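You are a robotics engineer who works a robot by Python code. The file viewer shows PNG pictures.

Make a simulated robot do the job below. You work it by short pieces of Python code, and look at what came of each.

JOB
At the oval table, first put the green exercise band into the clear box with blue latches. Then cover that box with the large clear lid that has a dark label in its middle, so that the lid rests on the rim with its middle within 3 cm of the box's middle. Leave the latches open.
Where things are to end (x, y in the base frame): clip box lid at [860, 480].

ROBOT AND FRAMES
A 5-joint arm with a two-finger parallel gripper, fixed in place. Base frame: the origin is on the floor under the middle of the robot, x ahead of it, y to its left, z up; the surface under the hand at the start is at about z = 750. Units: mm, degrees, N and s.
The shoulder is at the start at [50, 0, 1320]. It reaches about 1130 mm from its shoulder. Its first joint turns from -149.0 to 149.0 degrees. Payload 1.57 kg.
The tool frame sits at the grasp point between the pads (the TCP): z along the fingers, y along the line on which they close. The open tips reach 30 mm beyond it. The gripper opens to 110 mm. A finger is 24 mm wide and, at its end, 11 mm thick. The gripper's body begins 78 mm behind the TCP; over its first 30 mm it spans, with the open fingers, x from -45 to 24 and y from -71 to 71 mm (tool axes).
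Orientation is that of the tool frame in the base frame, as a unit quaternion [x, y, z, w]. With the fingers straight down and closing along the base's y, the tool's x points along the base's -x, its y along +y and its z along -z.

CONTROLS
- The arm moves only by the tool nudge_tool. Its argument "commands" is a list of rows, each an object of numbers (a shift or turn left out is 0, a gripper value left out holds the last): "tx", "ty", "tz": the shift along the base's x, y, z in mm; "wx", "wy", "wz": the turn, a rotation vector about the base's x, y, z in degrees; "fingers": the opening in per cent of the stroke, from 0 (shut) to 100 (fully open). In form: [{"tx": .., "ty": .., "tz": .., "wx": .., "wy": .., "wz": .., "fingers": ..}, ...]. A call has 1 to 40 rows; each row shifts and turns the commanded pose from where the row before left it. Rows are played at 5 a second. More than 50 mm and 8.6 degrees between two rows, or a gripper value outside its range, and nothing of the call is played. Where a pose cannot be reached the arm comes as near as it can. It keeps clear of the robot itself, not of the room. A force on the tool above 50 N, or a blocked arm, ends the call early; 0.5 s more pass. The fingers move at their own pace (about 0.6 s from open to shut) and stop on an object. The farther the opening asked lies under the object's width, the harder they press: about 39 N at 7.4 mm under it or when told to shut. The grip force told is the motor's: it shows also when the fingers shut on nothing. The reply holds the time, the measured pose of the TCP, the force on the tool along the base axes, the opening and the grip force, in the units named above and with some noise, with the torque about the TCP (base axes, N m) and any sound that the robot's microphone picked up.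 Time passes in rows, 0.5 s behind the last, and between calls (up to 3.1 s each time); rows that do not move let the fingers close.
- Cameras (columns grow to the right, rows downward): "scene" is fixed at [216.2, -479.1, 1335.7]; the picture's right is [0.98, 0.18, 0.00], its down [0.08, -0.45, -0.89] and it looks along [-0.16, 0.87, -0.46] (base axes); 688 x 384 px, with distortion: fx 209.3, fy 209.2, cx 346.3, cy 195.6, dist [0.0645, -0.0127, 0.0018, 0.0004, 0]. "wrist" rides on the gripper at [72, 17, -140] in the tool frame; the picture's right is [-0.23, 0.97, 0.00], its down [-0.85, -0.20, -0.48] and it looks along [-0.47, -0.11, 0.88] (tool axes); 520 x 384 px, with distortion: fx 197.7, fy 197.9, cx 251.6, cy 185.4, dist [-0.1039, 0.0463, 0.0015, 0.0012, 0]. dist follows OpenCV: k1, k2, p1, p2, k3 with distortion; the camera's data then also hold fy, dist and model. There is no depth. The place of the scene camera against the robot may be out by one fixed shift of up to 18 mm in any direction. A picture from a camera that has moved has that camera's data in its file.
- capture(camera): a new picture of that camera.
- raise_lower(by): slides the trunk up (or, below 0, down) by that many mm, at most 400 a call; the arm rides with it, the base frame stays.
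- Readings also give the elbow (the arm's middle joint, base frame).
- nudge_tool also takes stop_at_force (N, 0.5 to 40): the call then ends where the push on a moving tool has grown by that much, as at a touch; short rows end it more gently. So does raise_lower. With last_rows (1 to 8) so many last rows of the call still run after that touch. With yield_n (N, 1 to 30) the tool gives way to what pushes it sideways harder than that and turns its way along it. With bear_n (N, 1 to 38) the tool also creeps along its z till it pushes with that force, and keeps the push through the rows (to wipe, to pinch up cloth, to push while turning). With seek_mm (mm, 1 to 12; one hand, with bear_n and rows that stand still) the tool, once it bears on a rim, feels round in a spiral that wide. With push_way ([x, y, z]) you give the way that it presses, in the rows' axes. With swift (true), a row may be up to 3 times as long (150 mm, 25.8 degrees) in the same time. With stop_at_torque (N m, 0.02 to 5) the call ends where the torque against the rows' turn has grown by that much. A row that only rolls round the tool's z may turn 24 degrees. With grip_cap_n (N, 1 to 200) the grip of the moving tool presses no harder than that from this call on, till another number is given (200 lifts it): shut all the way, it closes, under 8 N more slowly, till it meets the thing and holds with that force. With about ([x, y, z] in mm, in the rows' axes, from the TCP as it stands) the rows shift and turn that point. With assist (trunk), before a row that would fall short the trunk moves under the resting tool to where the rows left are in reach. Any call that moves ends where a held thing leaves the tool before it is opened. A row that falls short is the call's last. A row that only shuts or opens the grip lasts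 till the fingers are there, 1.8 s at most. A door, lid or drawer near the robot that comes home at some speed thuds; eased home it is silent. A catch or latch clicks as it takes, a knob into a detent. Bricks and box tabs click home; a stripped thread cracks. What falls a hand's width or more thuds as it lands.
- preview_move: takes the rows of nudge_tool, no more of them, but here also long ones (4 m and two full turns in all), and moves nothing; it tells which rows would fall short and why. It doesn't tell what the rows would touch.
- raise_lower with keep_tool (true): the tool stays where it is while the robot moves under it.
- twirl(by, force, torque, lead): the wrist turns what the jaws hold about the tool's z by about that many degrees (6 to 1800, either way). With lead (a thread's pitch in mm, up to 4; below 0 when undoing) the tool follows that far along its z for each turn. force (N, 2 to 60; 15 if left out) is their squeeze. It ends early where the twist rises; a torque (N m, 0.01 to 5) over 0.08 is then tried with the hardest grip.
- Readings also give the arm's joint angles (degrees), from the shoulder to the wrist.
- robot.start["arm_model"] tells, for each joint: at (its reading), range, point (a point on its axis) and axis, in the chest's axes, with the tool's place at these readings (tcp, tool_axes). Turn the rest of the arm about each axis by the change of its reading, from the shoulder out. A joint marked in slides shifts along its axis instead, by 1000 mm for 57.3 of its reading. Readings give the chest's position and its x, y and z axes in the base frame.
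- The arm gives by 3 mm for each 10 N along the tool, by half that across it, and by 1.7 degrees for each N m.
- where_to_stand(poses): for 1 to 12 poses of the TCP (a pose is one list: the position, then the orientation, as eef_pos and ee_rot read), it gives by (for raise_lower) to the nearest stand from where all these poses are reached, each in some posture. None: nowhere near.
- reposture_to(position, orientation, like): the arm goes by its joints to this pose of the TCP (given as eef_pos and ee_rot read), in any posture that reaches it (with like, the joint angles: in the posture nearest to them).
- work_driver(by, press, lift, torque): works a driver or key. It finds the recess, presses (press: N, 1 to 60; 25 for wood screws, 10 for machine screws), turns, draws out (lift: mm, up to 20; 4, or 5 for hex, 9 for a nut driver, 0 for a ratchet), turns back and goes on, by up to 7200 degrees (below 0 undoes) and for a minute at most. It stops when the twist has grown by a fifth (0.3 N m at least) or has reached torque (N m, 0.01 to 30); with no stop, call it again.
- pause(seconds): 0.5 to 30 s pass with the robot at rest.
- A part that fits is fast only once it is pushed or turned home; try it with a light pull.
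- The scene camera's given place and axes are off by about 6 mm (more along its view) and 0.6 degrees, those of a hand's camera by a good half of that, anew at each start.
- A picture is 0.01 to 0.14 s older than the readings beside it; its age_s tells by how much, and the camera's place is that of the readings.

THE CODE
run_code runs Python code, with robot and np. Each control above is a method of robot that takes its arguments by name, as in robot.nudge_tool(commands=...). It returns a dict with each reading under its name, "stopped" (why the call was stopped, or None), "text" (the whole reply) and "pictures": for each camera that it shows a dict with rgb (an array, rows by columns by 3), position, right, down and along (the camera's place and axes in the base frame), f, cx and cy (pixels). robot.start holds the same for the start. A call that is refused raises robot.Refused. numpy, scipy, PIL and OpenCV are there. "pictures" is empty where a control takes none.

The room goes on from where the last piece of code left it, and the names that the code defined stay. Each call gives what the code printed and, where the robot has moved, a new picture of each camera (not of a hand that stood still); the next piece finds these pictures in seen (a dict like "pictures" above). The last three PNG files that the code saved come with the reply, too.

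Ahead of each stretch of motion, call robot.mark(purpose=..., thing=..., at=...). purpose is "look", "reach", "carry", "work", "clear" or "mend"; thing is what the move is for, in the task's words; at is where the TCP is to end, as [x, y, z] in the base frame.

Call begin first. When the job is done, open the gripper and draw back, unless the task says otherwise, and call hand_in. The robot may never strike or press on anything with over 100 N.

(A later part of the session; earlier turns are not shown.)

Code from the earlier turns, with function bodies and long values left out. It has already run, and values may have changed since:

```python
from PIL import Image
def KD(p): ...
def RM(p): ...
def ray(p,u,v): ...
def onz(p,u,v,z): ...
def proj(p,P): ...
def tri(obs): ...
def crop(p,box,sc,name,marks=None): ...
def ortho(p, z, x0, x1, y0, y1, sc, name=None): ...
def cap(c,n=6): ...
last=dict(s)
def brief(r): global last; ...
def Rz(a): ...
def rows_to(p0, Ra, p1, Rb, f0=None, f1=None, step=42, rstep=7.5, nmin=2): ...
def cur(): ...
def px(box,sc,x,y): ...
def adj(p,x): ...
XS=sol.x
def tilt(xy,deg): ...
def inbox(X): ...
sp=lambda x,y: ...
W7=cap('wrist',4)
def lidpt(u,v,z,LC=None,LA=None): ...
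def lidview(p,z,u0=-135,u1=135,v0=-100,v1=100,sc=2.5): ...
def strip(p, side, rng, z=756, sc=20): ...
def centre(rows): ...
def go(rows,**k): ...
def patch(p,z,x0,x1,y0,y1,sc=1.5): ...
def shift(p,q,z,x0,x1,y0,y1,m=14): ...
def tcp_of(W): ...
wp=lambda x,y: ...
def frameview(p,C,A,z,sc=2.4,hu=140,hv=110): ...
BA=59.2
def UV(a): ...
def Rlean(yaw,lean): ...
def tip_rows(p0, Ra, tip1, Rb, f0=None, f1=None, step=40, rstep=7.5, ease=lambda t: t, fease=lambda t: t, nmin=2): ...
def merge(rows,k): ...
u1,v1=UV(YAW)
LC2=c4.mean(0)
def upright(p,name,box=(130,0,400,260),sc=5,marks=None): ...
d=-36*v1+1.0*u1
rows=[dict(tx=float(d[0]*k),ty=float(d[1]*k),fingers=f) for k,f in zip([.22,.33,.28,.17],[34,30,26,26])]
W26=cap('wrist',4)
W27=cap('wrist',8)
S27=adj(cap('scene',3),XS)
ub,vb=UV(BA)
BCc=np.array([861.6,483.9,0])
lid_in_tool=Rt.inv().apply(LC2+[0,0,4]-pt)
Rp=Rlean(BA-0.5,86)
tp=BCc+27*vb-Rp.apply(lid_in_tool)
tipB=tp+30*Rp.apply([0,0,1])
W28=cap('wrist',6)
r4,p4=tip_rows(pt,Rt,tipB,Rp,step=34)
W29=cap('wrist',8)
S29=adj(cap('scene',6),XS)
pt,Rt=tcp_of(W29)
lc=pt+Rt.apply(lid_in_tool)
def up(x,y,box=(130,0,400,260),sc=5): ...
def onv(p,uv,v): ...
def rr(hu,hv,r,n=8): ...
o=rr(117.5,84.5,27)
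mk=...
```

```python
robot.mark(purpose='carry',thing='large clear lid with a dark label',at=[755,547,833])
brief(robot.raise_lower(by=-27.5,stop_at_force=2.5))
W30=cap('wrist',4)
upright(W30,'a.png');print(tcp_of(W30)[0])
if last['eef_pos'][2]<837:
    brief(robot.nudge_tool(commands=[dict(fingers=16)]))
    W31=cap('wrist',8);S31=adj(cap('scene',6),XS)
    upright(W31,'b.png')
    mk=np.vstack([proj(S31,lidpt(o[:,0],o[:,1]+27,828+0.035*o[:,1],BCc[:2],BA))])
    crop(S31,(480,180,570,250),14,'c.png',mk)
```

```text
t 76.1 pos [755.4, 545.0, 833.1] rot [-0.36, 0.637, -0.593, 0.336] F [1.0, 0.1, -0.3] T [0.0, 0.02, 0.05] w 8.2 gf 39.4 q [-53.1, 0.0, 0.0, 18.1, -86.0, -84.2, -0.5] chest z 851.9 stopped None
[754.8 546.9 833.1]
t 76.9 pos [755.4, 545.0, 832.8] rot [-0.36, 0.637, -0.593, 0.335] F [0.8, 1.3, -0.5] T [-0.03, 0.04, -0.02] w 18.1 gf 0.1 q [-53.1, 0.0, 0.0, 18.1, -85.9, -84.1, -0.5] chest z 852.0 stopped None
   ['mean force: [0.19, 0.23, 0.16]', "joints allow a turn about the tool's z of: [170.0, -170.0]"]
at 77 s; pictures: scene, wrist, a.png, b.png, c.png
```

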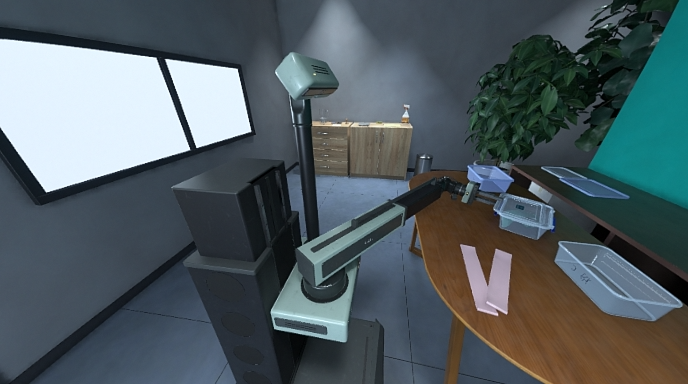

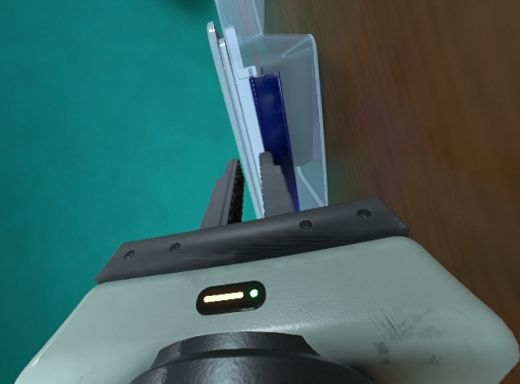

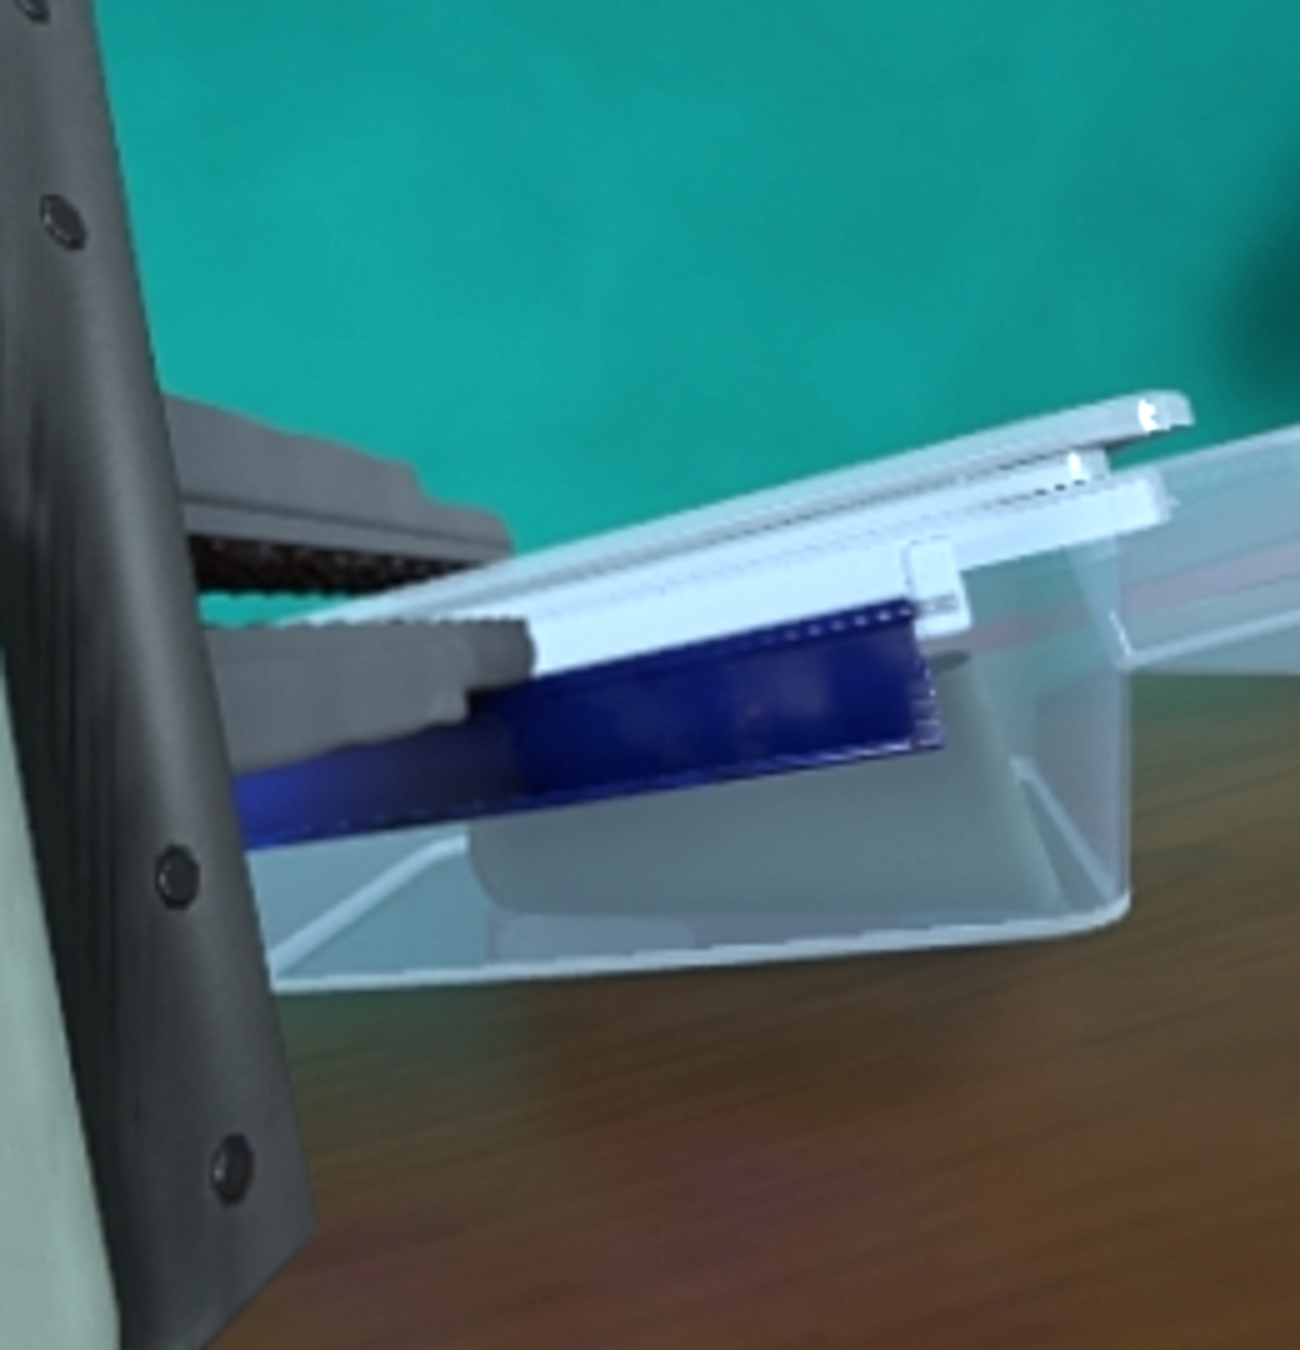

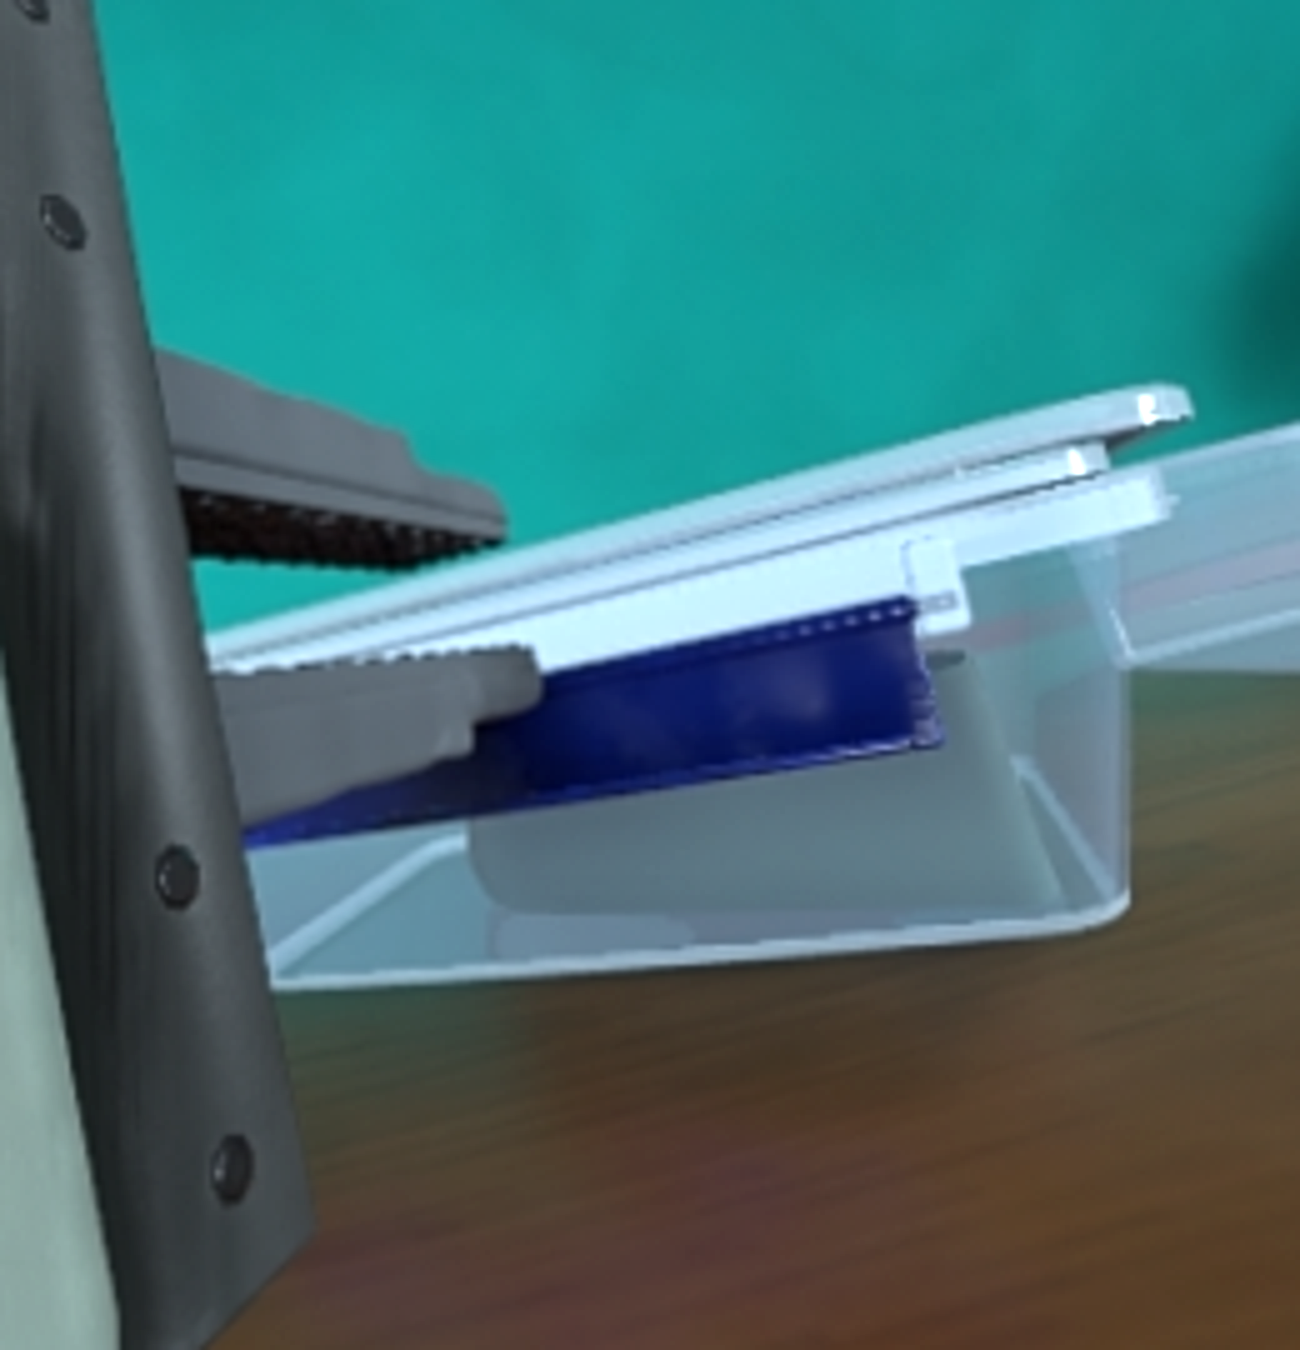

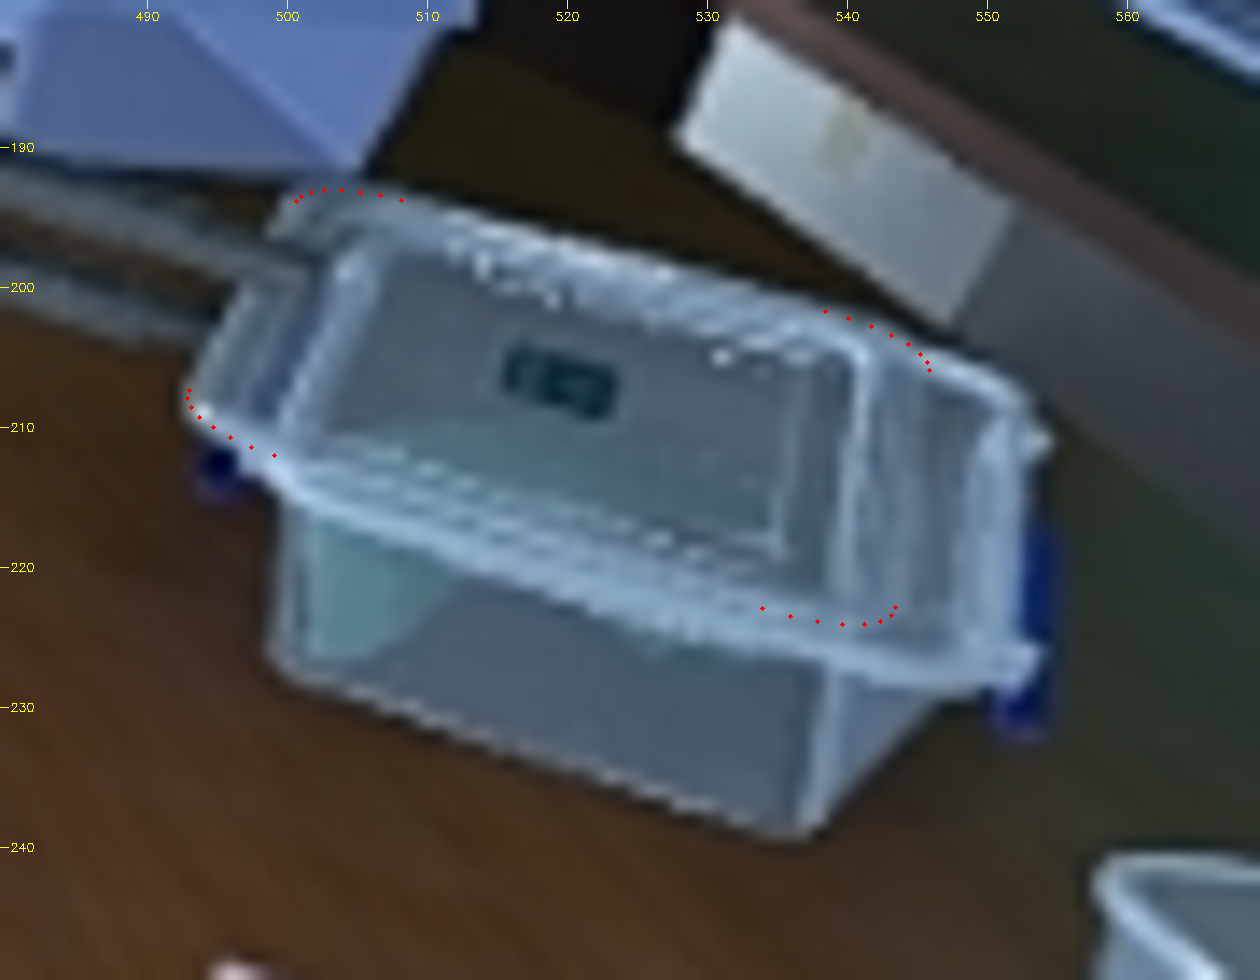

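```python
pt,Rt=tcp_of(W31);tv=(pt+Rt.apply([0,0,30])-BCc)@vb;print('tip v',tv)
def lin(d,ks,**k): return [dict(tx=float(d[0]*q),ty=float(d[1]*q),**k) for q in ks]
back=118.5-tv
e=pt+back*vb
robot.mark(purpose='clear',thing='large clear lid with a dark label',at=[float(x) for x in e])
go(lin(back*vb,[.3,.4,.3]))
e=pt+(86-tv)*vb
robot.mark(purpose='work',thing='large clear lid with a dark label',at=[float(x) for x in e])
W32=cap('wrist',6);pt,Rt=tcp_of(W32);tv=(pt+Rt.apply([0,0,30])-BCc)@vb;print('tip v',tv)
S32=cap('scene',4)
dd=np.abs(S32['rgb'][200:212,512:528].astype(float)-S31['rgb'][200:212,512:528]).mean();print('label change',dd)
assert tv>116 and dd<5
brief(robot.nudge_tool(commands=[dict(fingers=0)]+lin(-(tv-86)*vb,[.12,.15,.15,.15,.15,.13,.09,.06]),stop_at_force=4))
W33=cap('wrist',8);S33=adj(cap('scene',6),XS)
pt,Rt=tcp_of(W33);print('tip v',(pt+Rt.apply([0,0,30])-BCc)@vb)
upright(W33,'b.png')
crop(S33,(480,180,570,250),14,'c.png',proj(S33,lidpt(o[:,0],o[:,1],827,BCc[:2],BA)))
```

```text
tip v 94.01703091699301
window -3.0 3.0
t 77.9 pos [734.2, 559.3, 833.5] rot [-0.36, 0.637, -0.593, 0.336] F [-0.7, 0.5, -0.7] T [-0.03, 0.03, 0.01] w 18.1 gf 0.0 q [-54.8, 0.0, 0.0, 18.0, -85.9, -85.8, -0.3] chest z 852.0 stopped None
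   ["joints allow a turn about the tool's z of: [170.0, -170.0]"]
tip v 119.6867376117573
label change 0.6579861111111112
t 80.3 pos [763.6, 542.1, 833.6] rot [-0.36, 0.637, -0.593, 0.335] F [-0.2, -0.2, 0.8] T [0.02, 0.01, 0.03] w 0.0 gf 30.1 q [-52.5, 0.0, 0.0, 18.2, -85.8, -83.5, -0.5] chest z 852.0 stopped None
   ["joints allow a turn about the tool's z of: [170.0, -170.0]"]
tip v 84.61327950880845
at 80 s; pictures: scene, wrist, b.png, c.png
```

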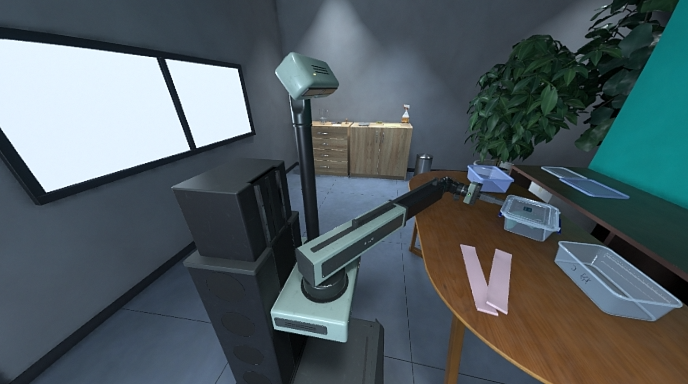

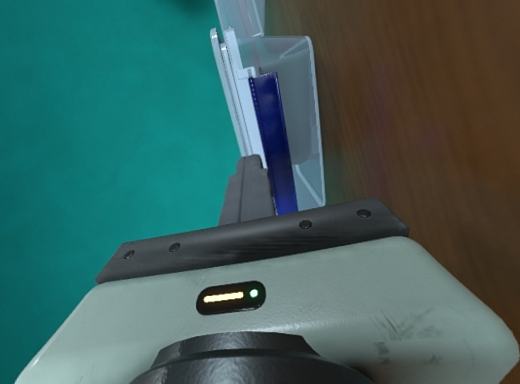

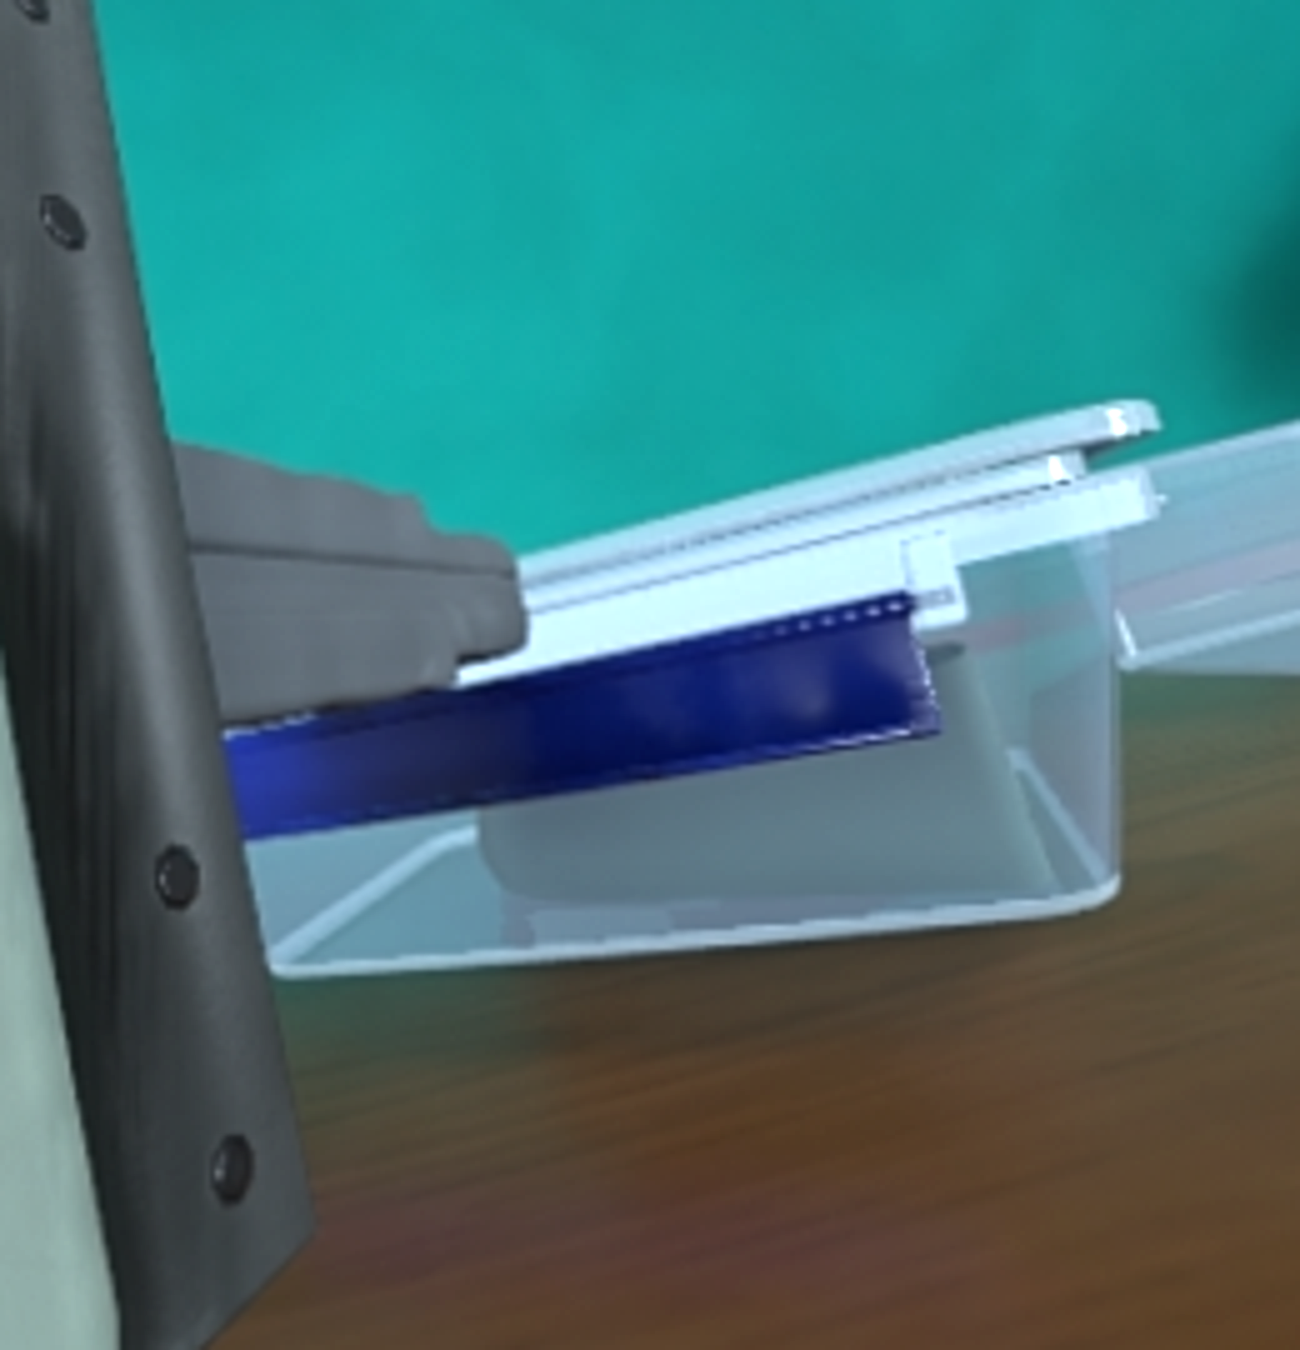

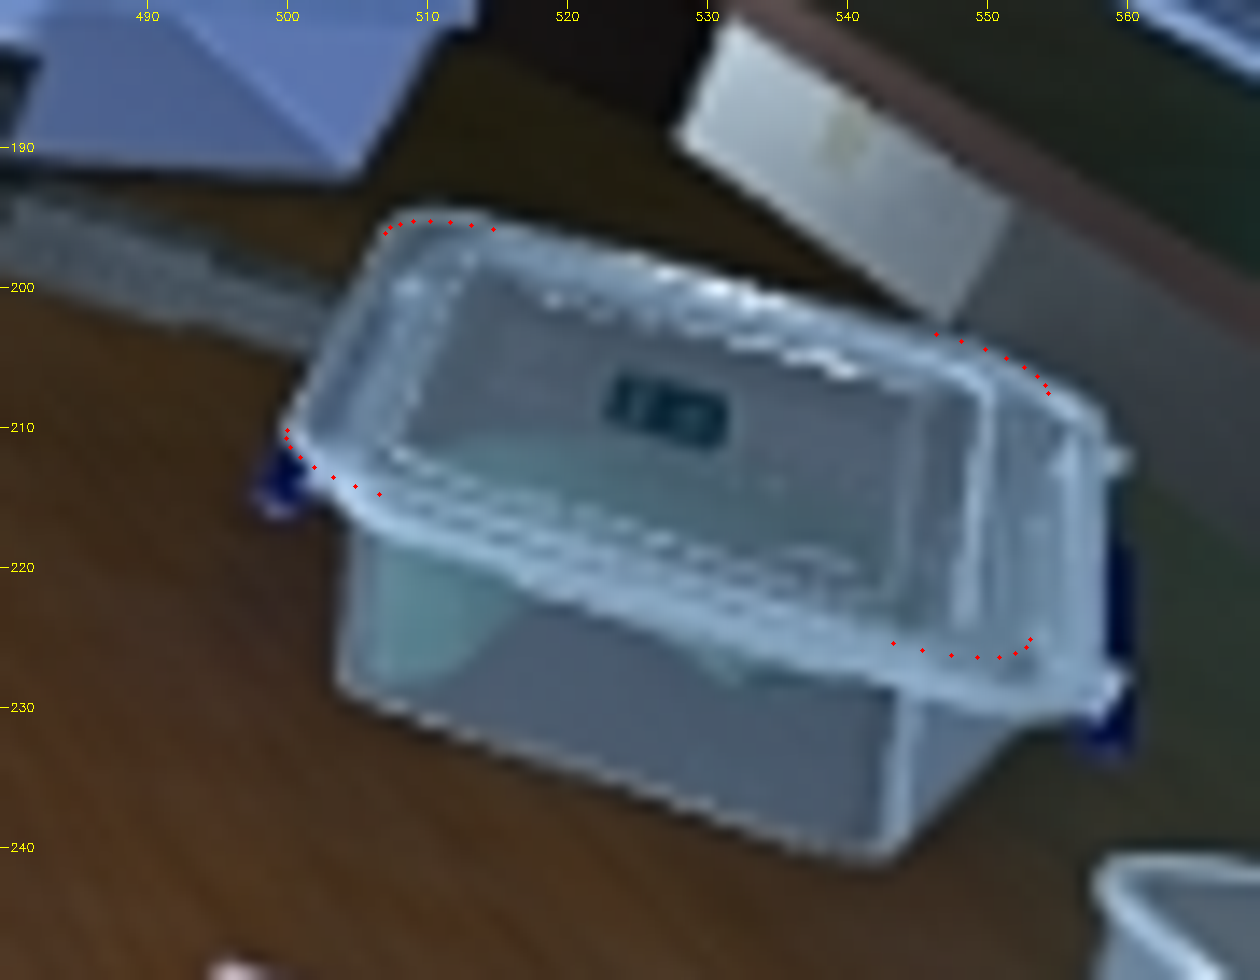

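```python
tipg=BCc+78.5*vb-4*ub
robot.mark(purpose='mend',thing='large clear lid with a dark label',at=[float(tipg[0]-4),float(tipg[1]+2),860])
rows=lin(14*vb,[.5,.5]);rows[1]['fingers']=21
go(rows)
brief(robot.raise_lower(by=268))
W34=cap('wrist',6);pt,Rt=tcp_of(W34)
r5,p5=tip_rows(pt,Rt,tipg,Rlean(BA,9));print(len(r5),p5)
assert p5[2]>878
go(r5)
W35=cap('wrist',10);S35=adj(cap('scene',6),XS)
pt,Rt=tcp_of(W35);tip=pt+Rt.apply([0,0,30]);print('tip',(tip-BCc)@ub,(tip-BCc)@vb,tip[2])
crop(W35,(0,0,400,260),4,'a.png')
Image.fromarray(np.hstack([frameview(W35,BCc[:2],BA,830,3.3,hv=125),frameview(W34,BCc[:2],BA,830,3.3,hv=125)])).save('b.png')
```

```text
window -3.0 3.0
t 81.3 pos [750.9, 549.9, 834.8] rot [-0.36, 0.637, -0.593, 0.335] F [0.4, -0.6, -0.5] T [-0.03, 0.05, 0.02] w 23.0 gf 0.0 q [-53.5, 0.0, 0.0, 18.1, -85.9, -84.5, -0.4] chest z 852.0 stopped None
   ["joints allow a turn about the tool's z of: [170.0, -170.0]"]
t 84.7 pos [751.4, 549.3, 1103.3] rot [-0.361, 0.637, -0.593, 0.334] F [-0.1, 0.1, 0.4] T [-0.03, 0.0, 0.02] w 23.0 gf 0.1 q [-53.5, 0.0, 0.0, 18.2, -85.8, -84.5, -0.5] chest z 1119.7 stopped None
12 [788.1 523.1 884.6]
window -2.0 2.0
t 87.6 pos [788.3, 520.1, 883.0] rot [-0.491, 0.868, -0.07, 0.037] F [0.0, -0.8, 0.2] T [0.02, -0.03, -0.02] w 23.0 gf 0.0 q [-37.5, 0.0, 0.0, 21.2, -8.6, -86.8, -21.3] chest z 1119.1 stopped None
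   ["joints allow a turn about the tool's z of: [190.0, -150.0]"]
tip -5.0725250537926625 76.19406346573092 853.999080090375
at 88 s; pictures: scene, wrist, a.png, b.png
```

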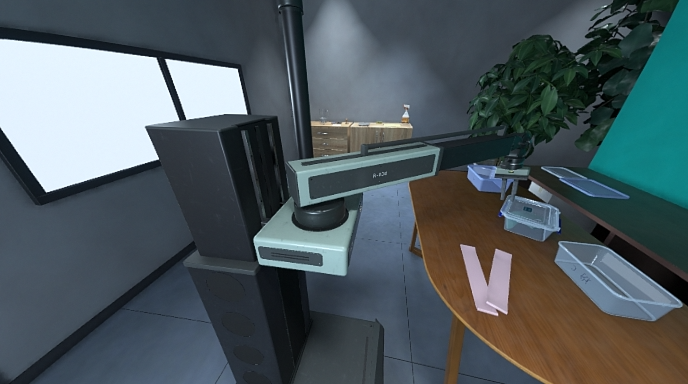

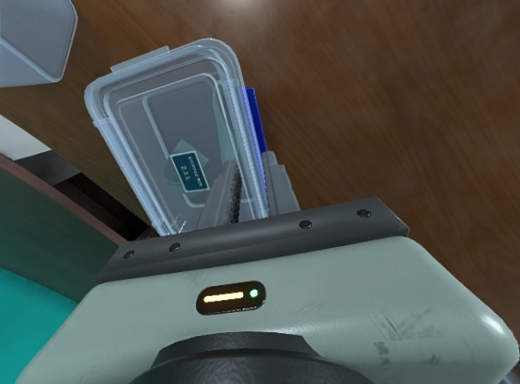

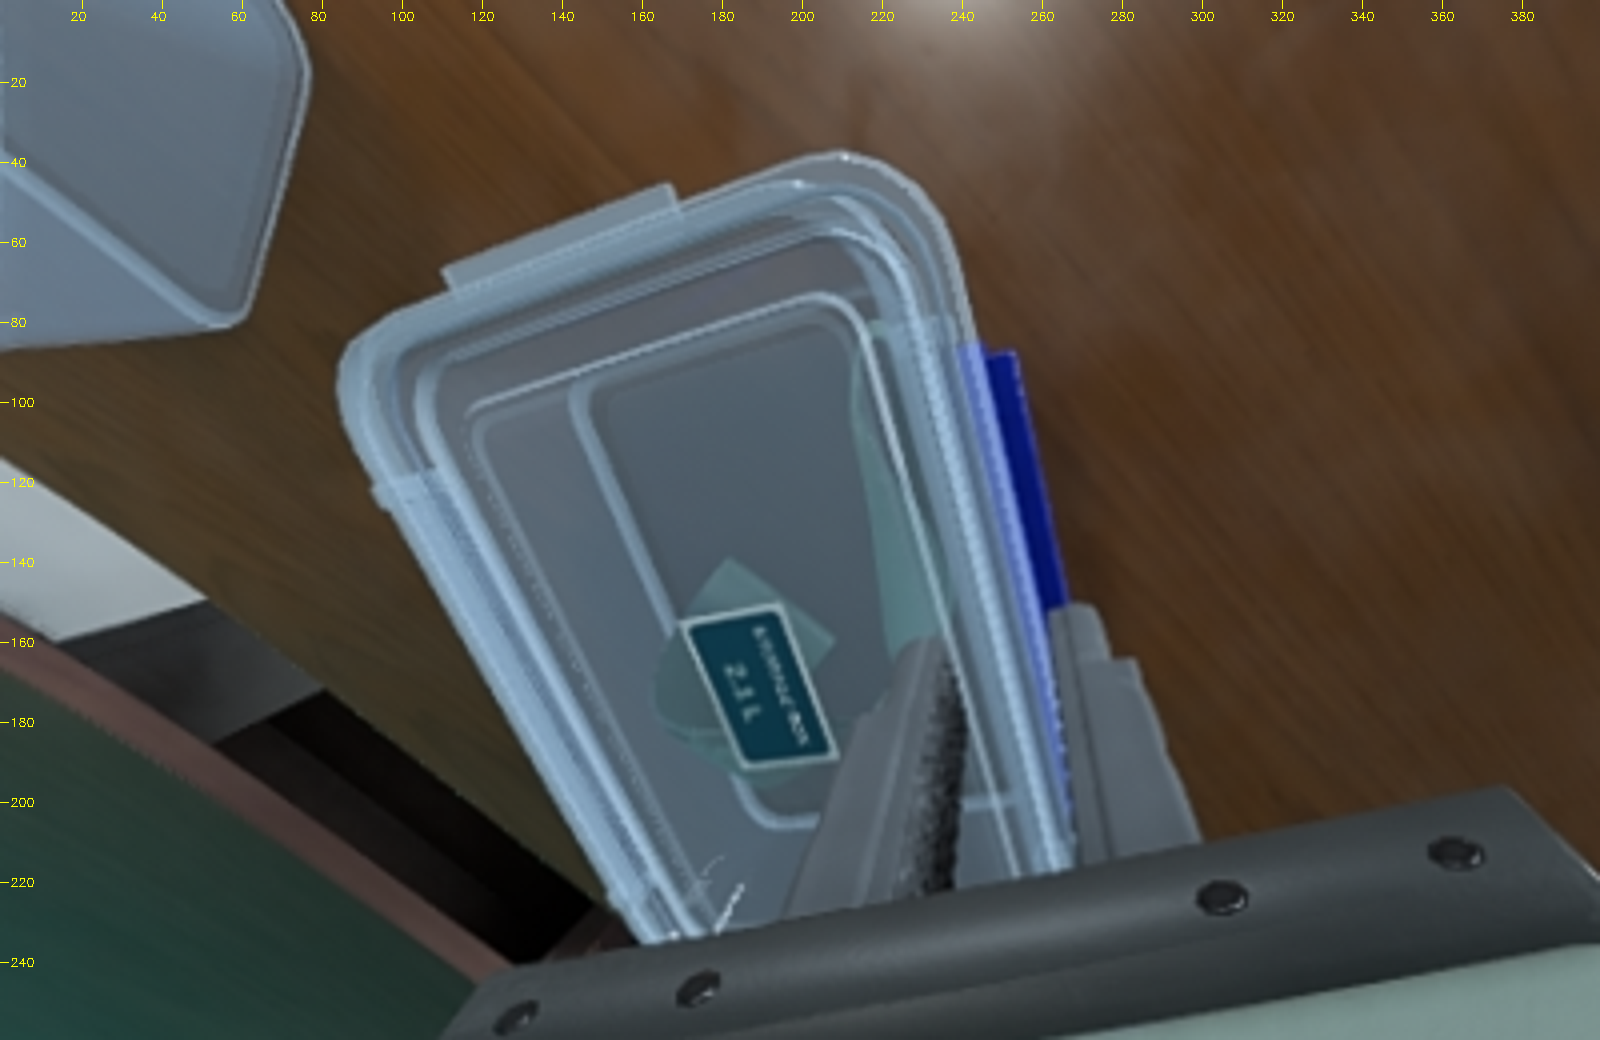

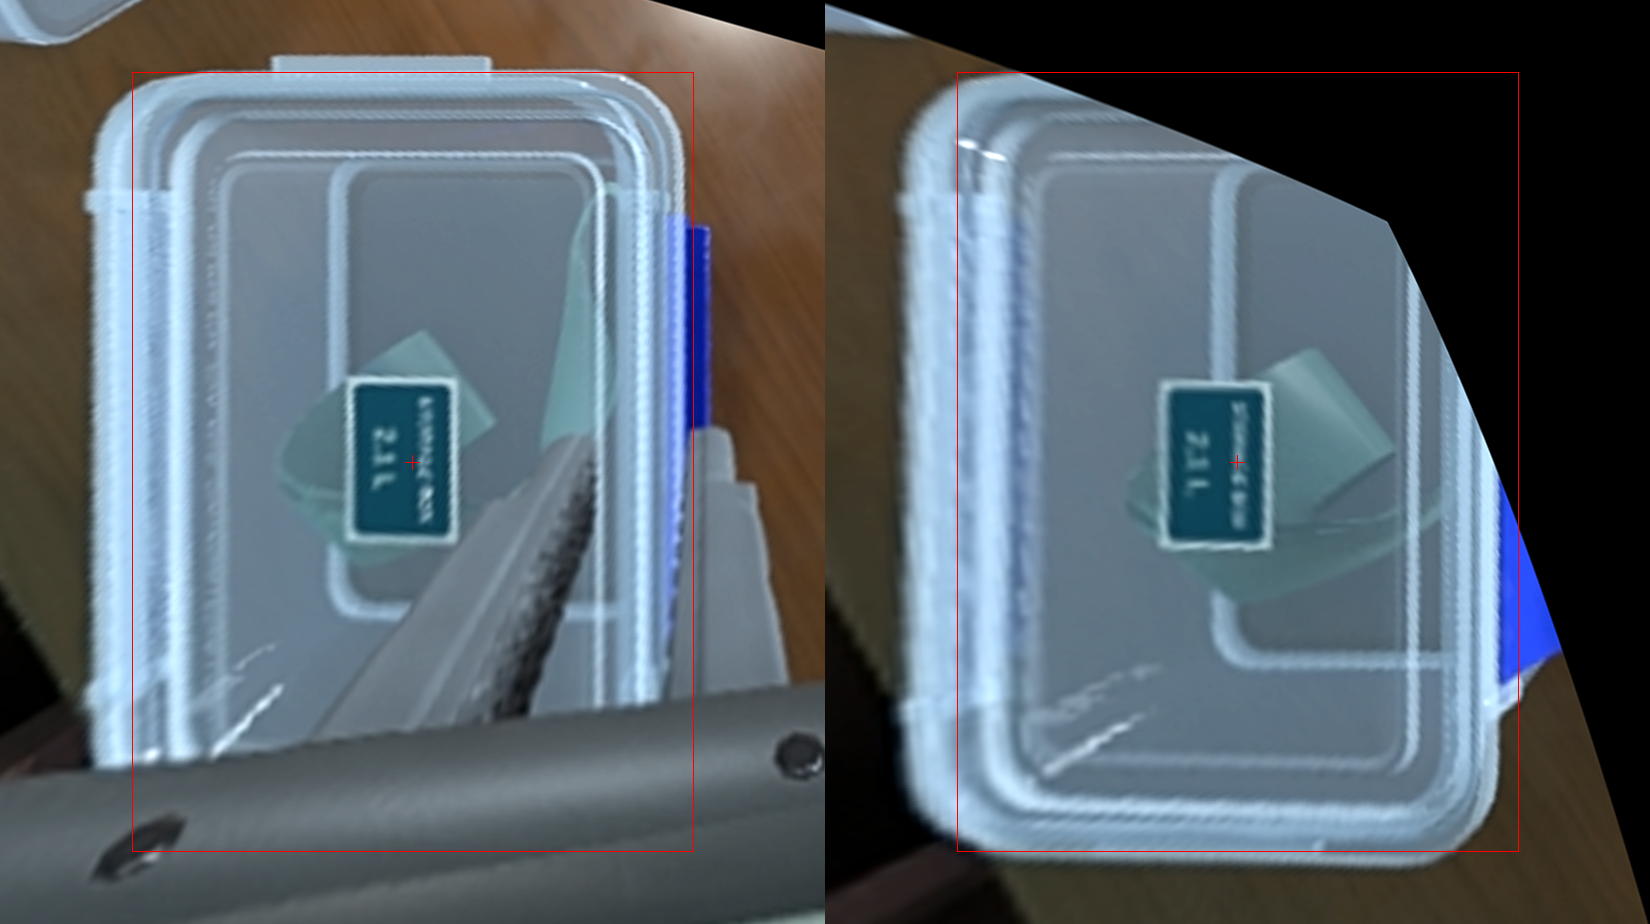

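```python
Bn=BCc-19*vb
Image.fromarray(np.hstack([frameview(W35,Bn[:2],BA,820,3.3,hv=125),frameview(W7,BCc[:2],BA,820,3.3,hv=125)])).save('b.png')
brief(robot.raise_lower(by=-29,stop_at_force=2.0))
W36=cap('wrist',6);S36=adj(cap('scene',4),XS)
pt,Rt=tcp_of(W36);tip=pt+Rt.apply([0,0,30]);print('tip',(tip-BCc)@ub,(tip-BCc)@vb,tip[2])
crop(W36,(0,0,400,260),4,'a.png');crop(S36,(480,180,570,250),12,'c.png')
```

```text
t 89.8 pos [787.8, 522.3, 861.3] rot [-0.491, 0.868, -0.071, 0.039] F [0.2, 0.5, 2.2] T [0.01, -0.03, 0.01] w 23.0 gf 0.5 q [-37.5, 0.0, 0.0, 21.2, -8.7, -86.7, -21.3] chest z 1096.4 stopped the force on the tool changed by as much as was asked; the commanded pose is now the measured one
   ['stopped: the force on the tool changed by as much as was asked; the commanded pose is now the measured one']
tip -4.654929969440424 78.16983568122758 830.3348780758952
at 90 s; pictures: scene, wrist, b.png, a.png, c.png
```

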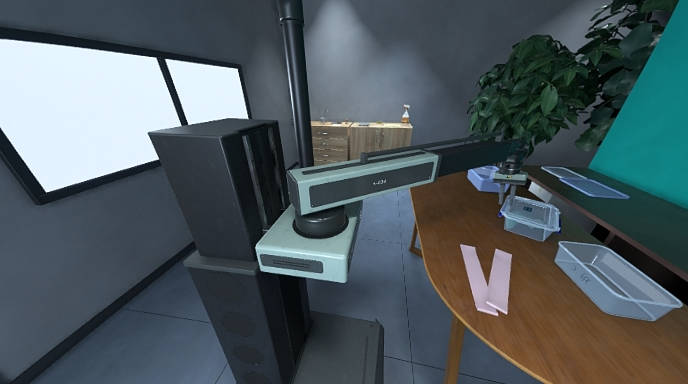

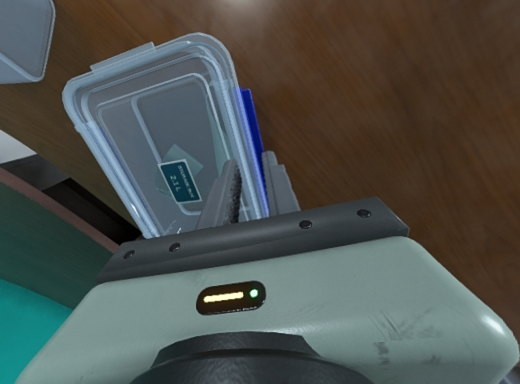

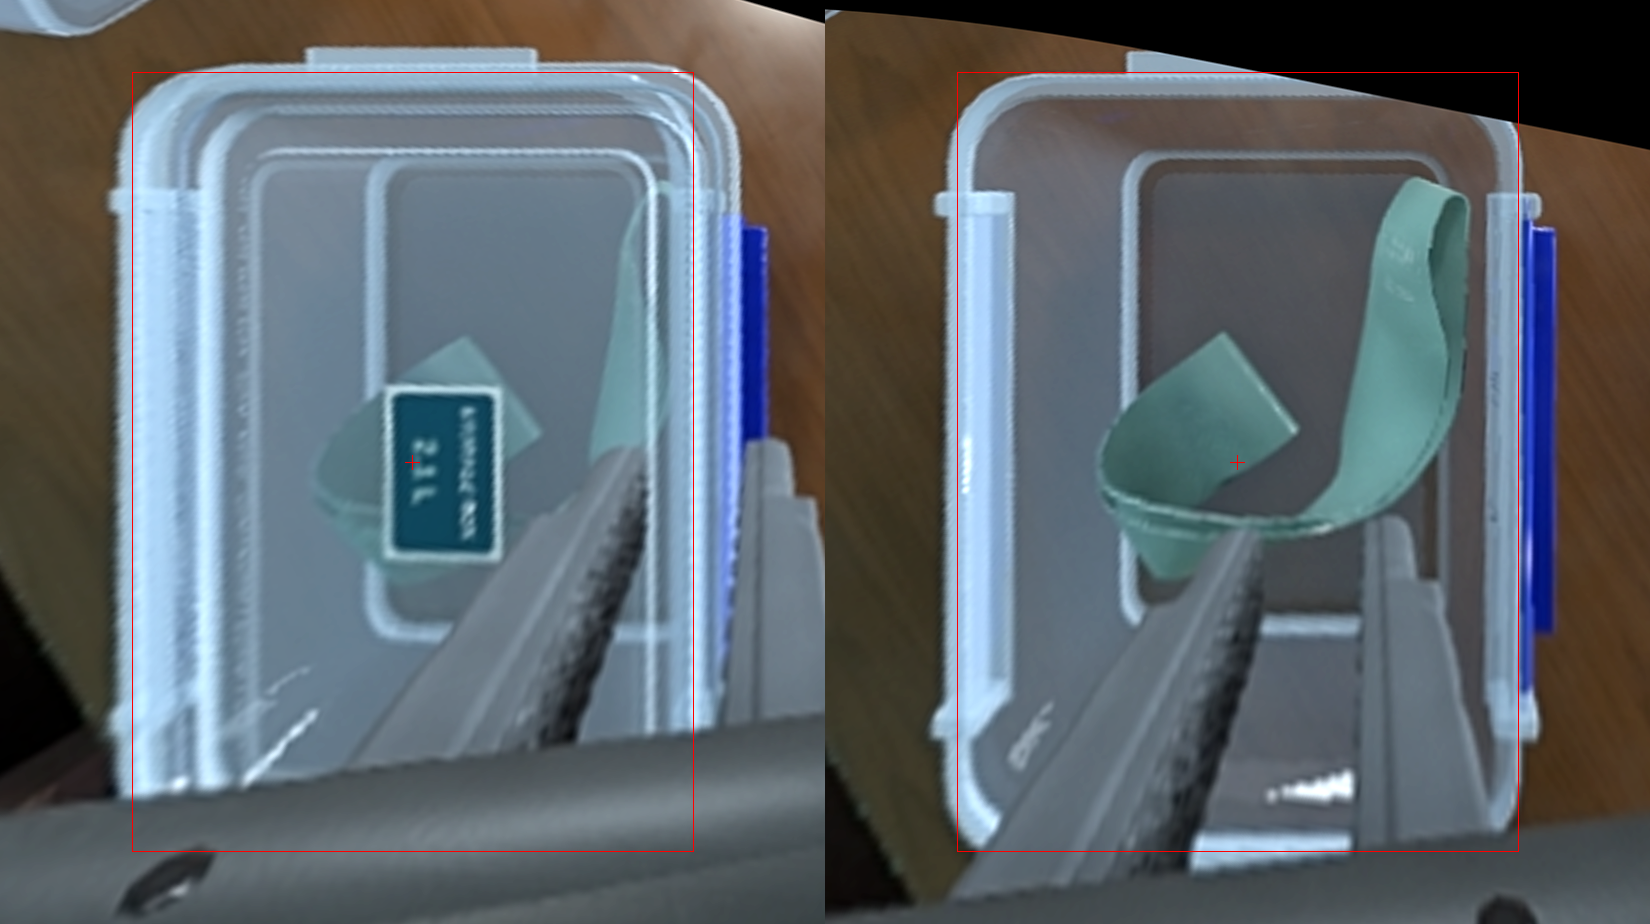

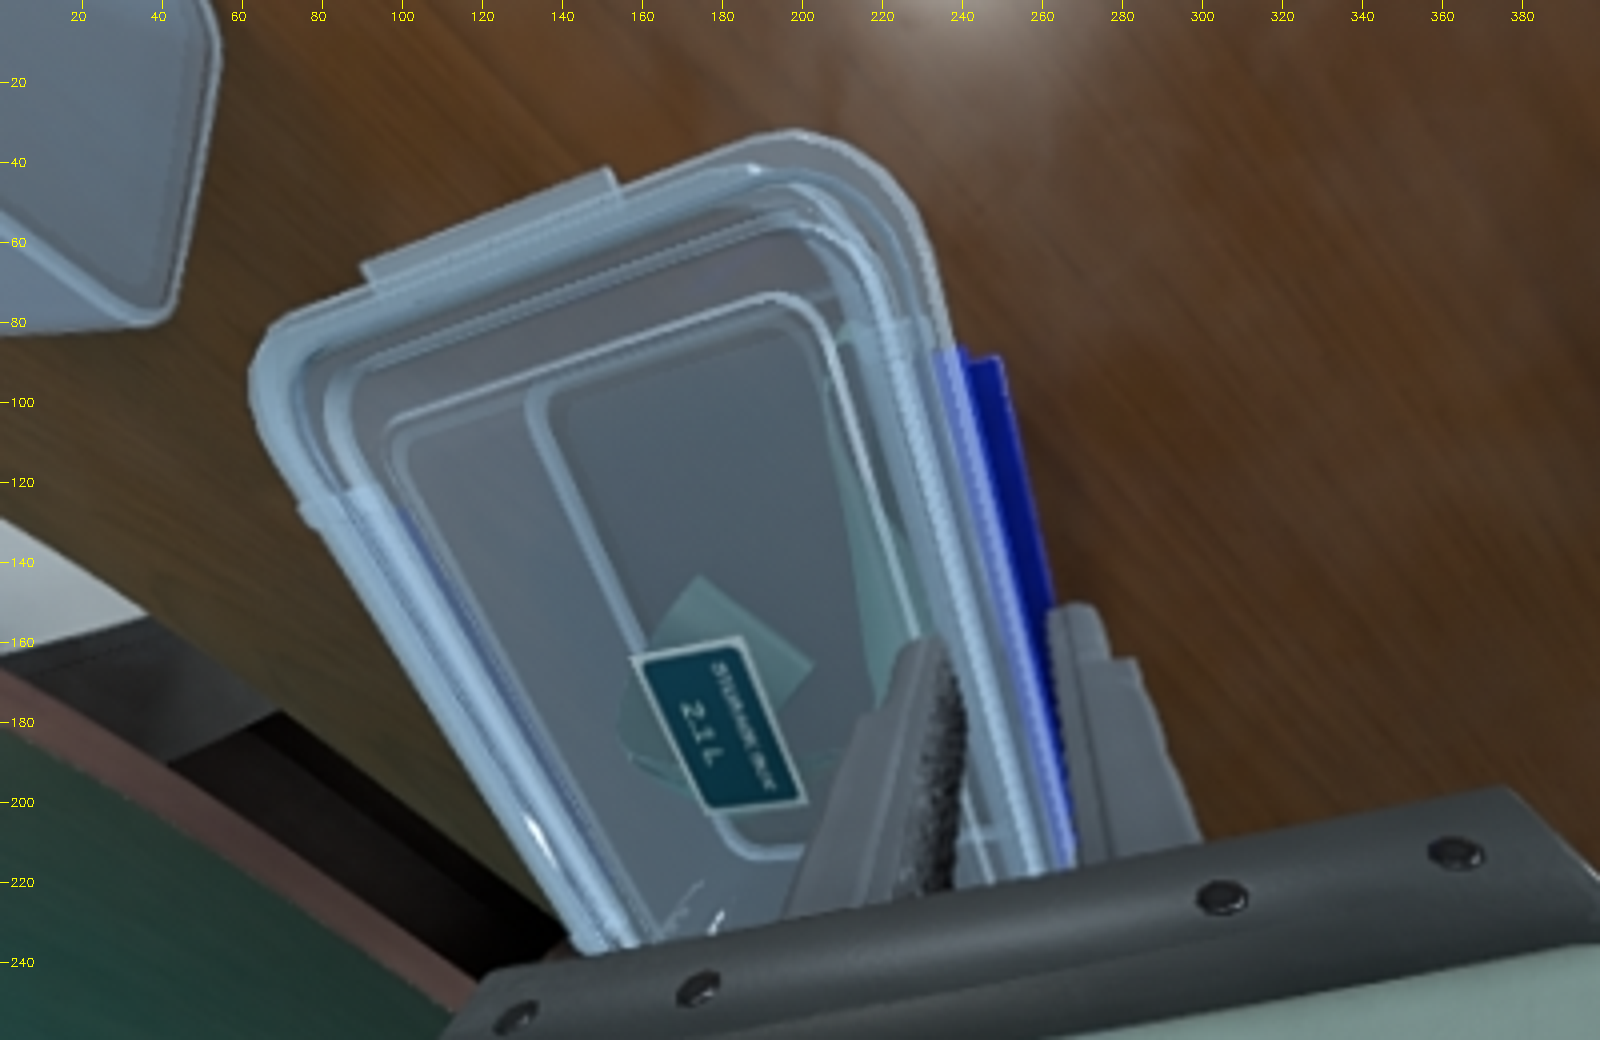

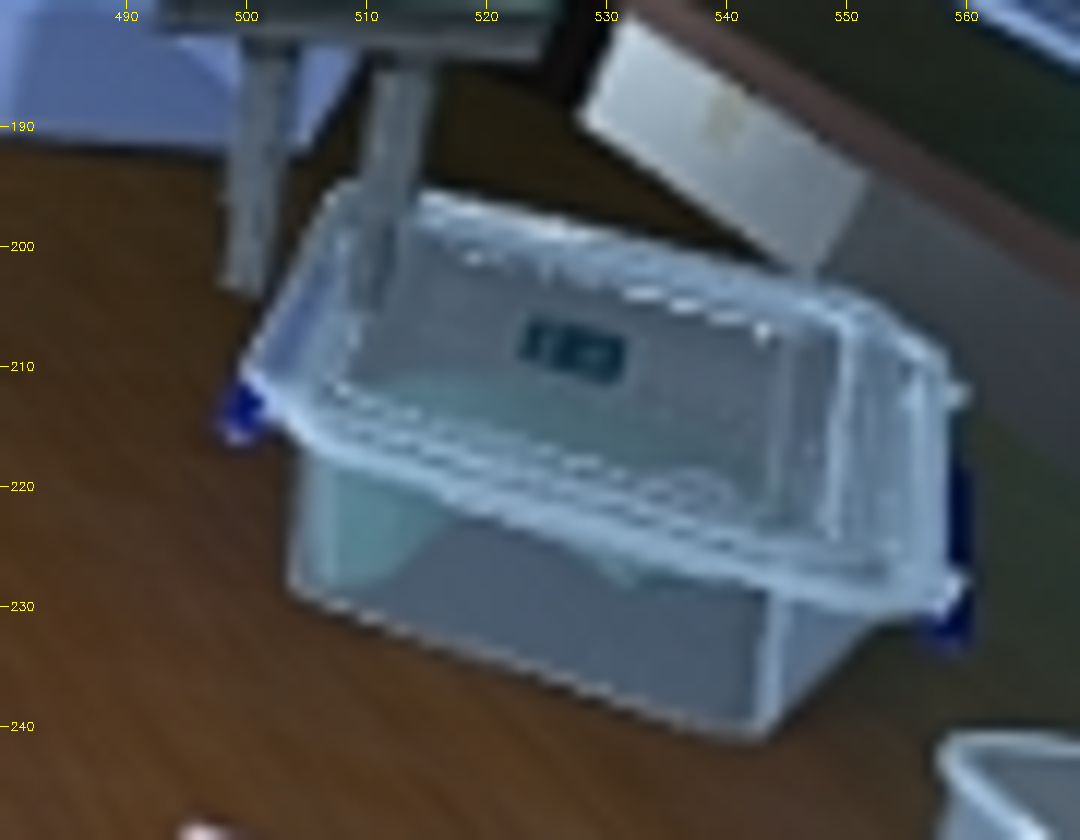

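```python
brief(robot.nudge_tool(commands=[dict(fingers=0)]))
assert last['grip_width']>9
brief(robot.raise_lower(by=4,stop_at_force=10))
W37=cap('wrist',8);S37=adj(cap('scene',6),XS)
pt,Rt=tcp_of(W37);tip=pt+Rt.apply([0,0,30]);print('tip',(tip-BCc)@ub,(tip-BCc)@vb,tip[2])
crop(W37,(40,20,290,240),6,'a.png');crop(S37,(480,180,570,250),12,'c.png')
Image.fromarray(np.hstack([frameview(W37,Bn[:2],BA,818,3.3,hv=125),frameview(W37,BCc[:2],BA,tip[2]+3,3.3,hv=125)])).save('b.png')
```

```text
t 90.6 pos [787.6, 521.1, 860.5] rot [-0.491, 0.868, -0.071, 0.039] F [-0.8, 0.4, 8.2] T [-0.05, -0.09, -0.06] w 12.9 gf 39.1 q [-37.6, 0.0, 0.0, 21.1, -8.8, -86.7, -21.2] chest z 1096.6 stopped None
   ['mean force: [-0.56, 0.32, 5.03]', "joints allow a turn about the tool's z of: [190.0, -150.0]"]
t 91.4 pos [789.6, 521.6, 864.4] rot [-0.491, 0.867, -0.07, 0.039] F [-0.1, -0.1, -0.2] T [-0.01, 0.04, -0.02] w 12.9 gf 39.4 q [-37.5, 0.0, 0.0, 21.2, -8.6, -86.8, -21.3] chest z 1099.8 stopped None
tip -5.082030587463701 77.57740438397786 833.9697054481574
at 91 s; pictures: scene, wrist, a.png, c.png, b.png
```

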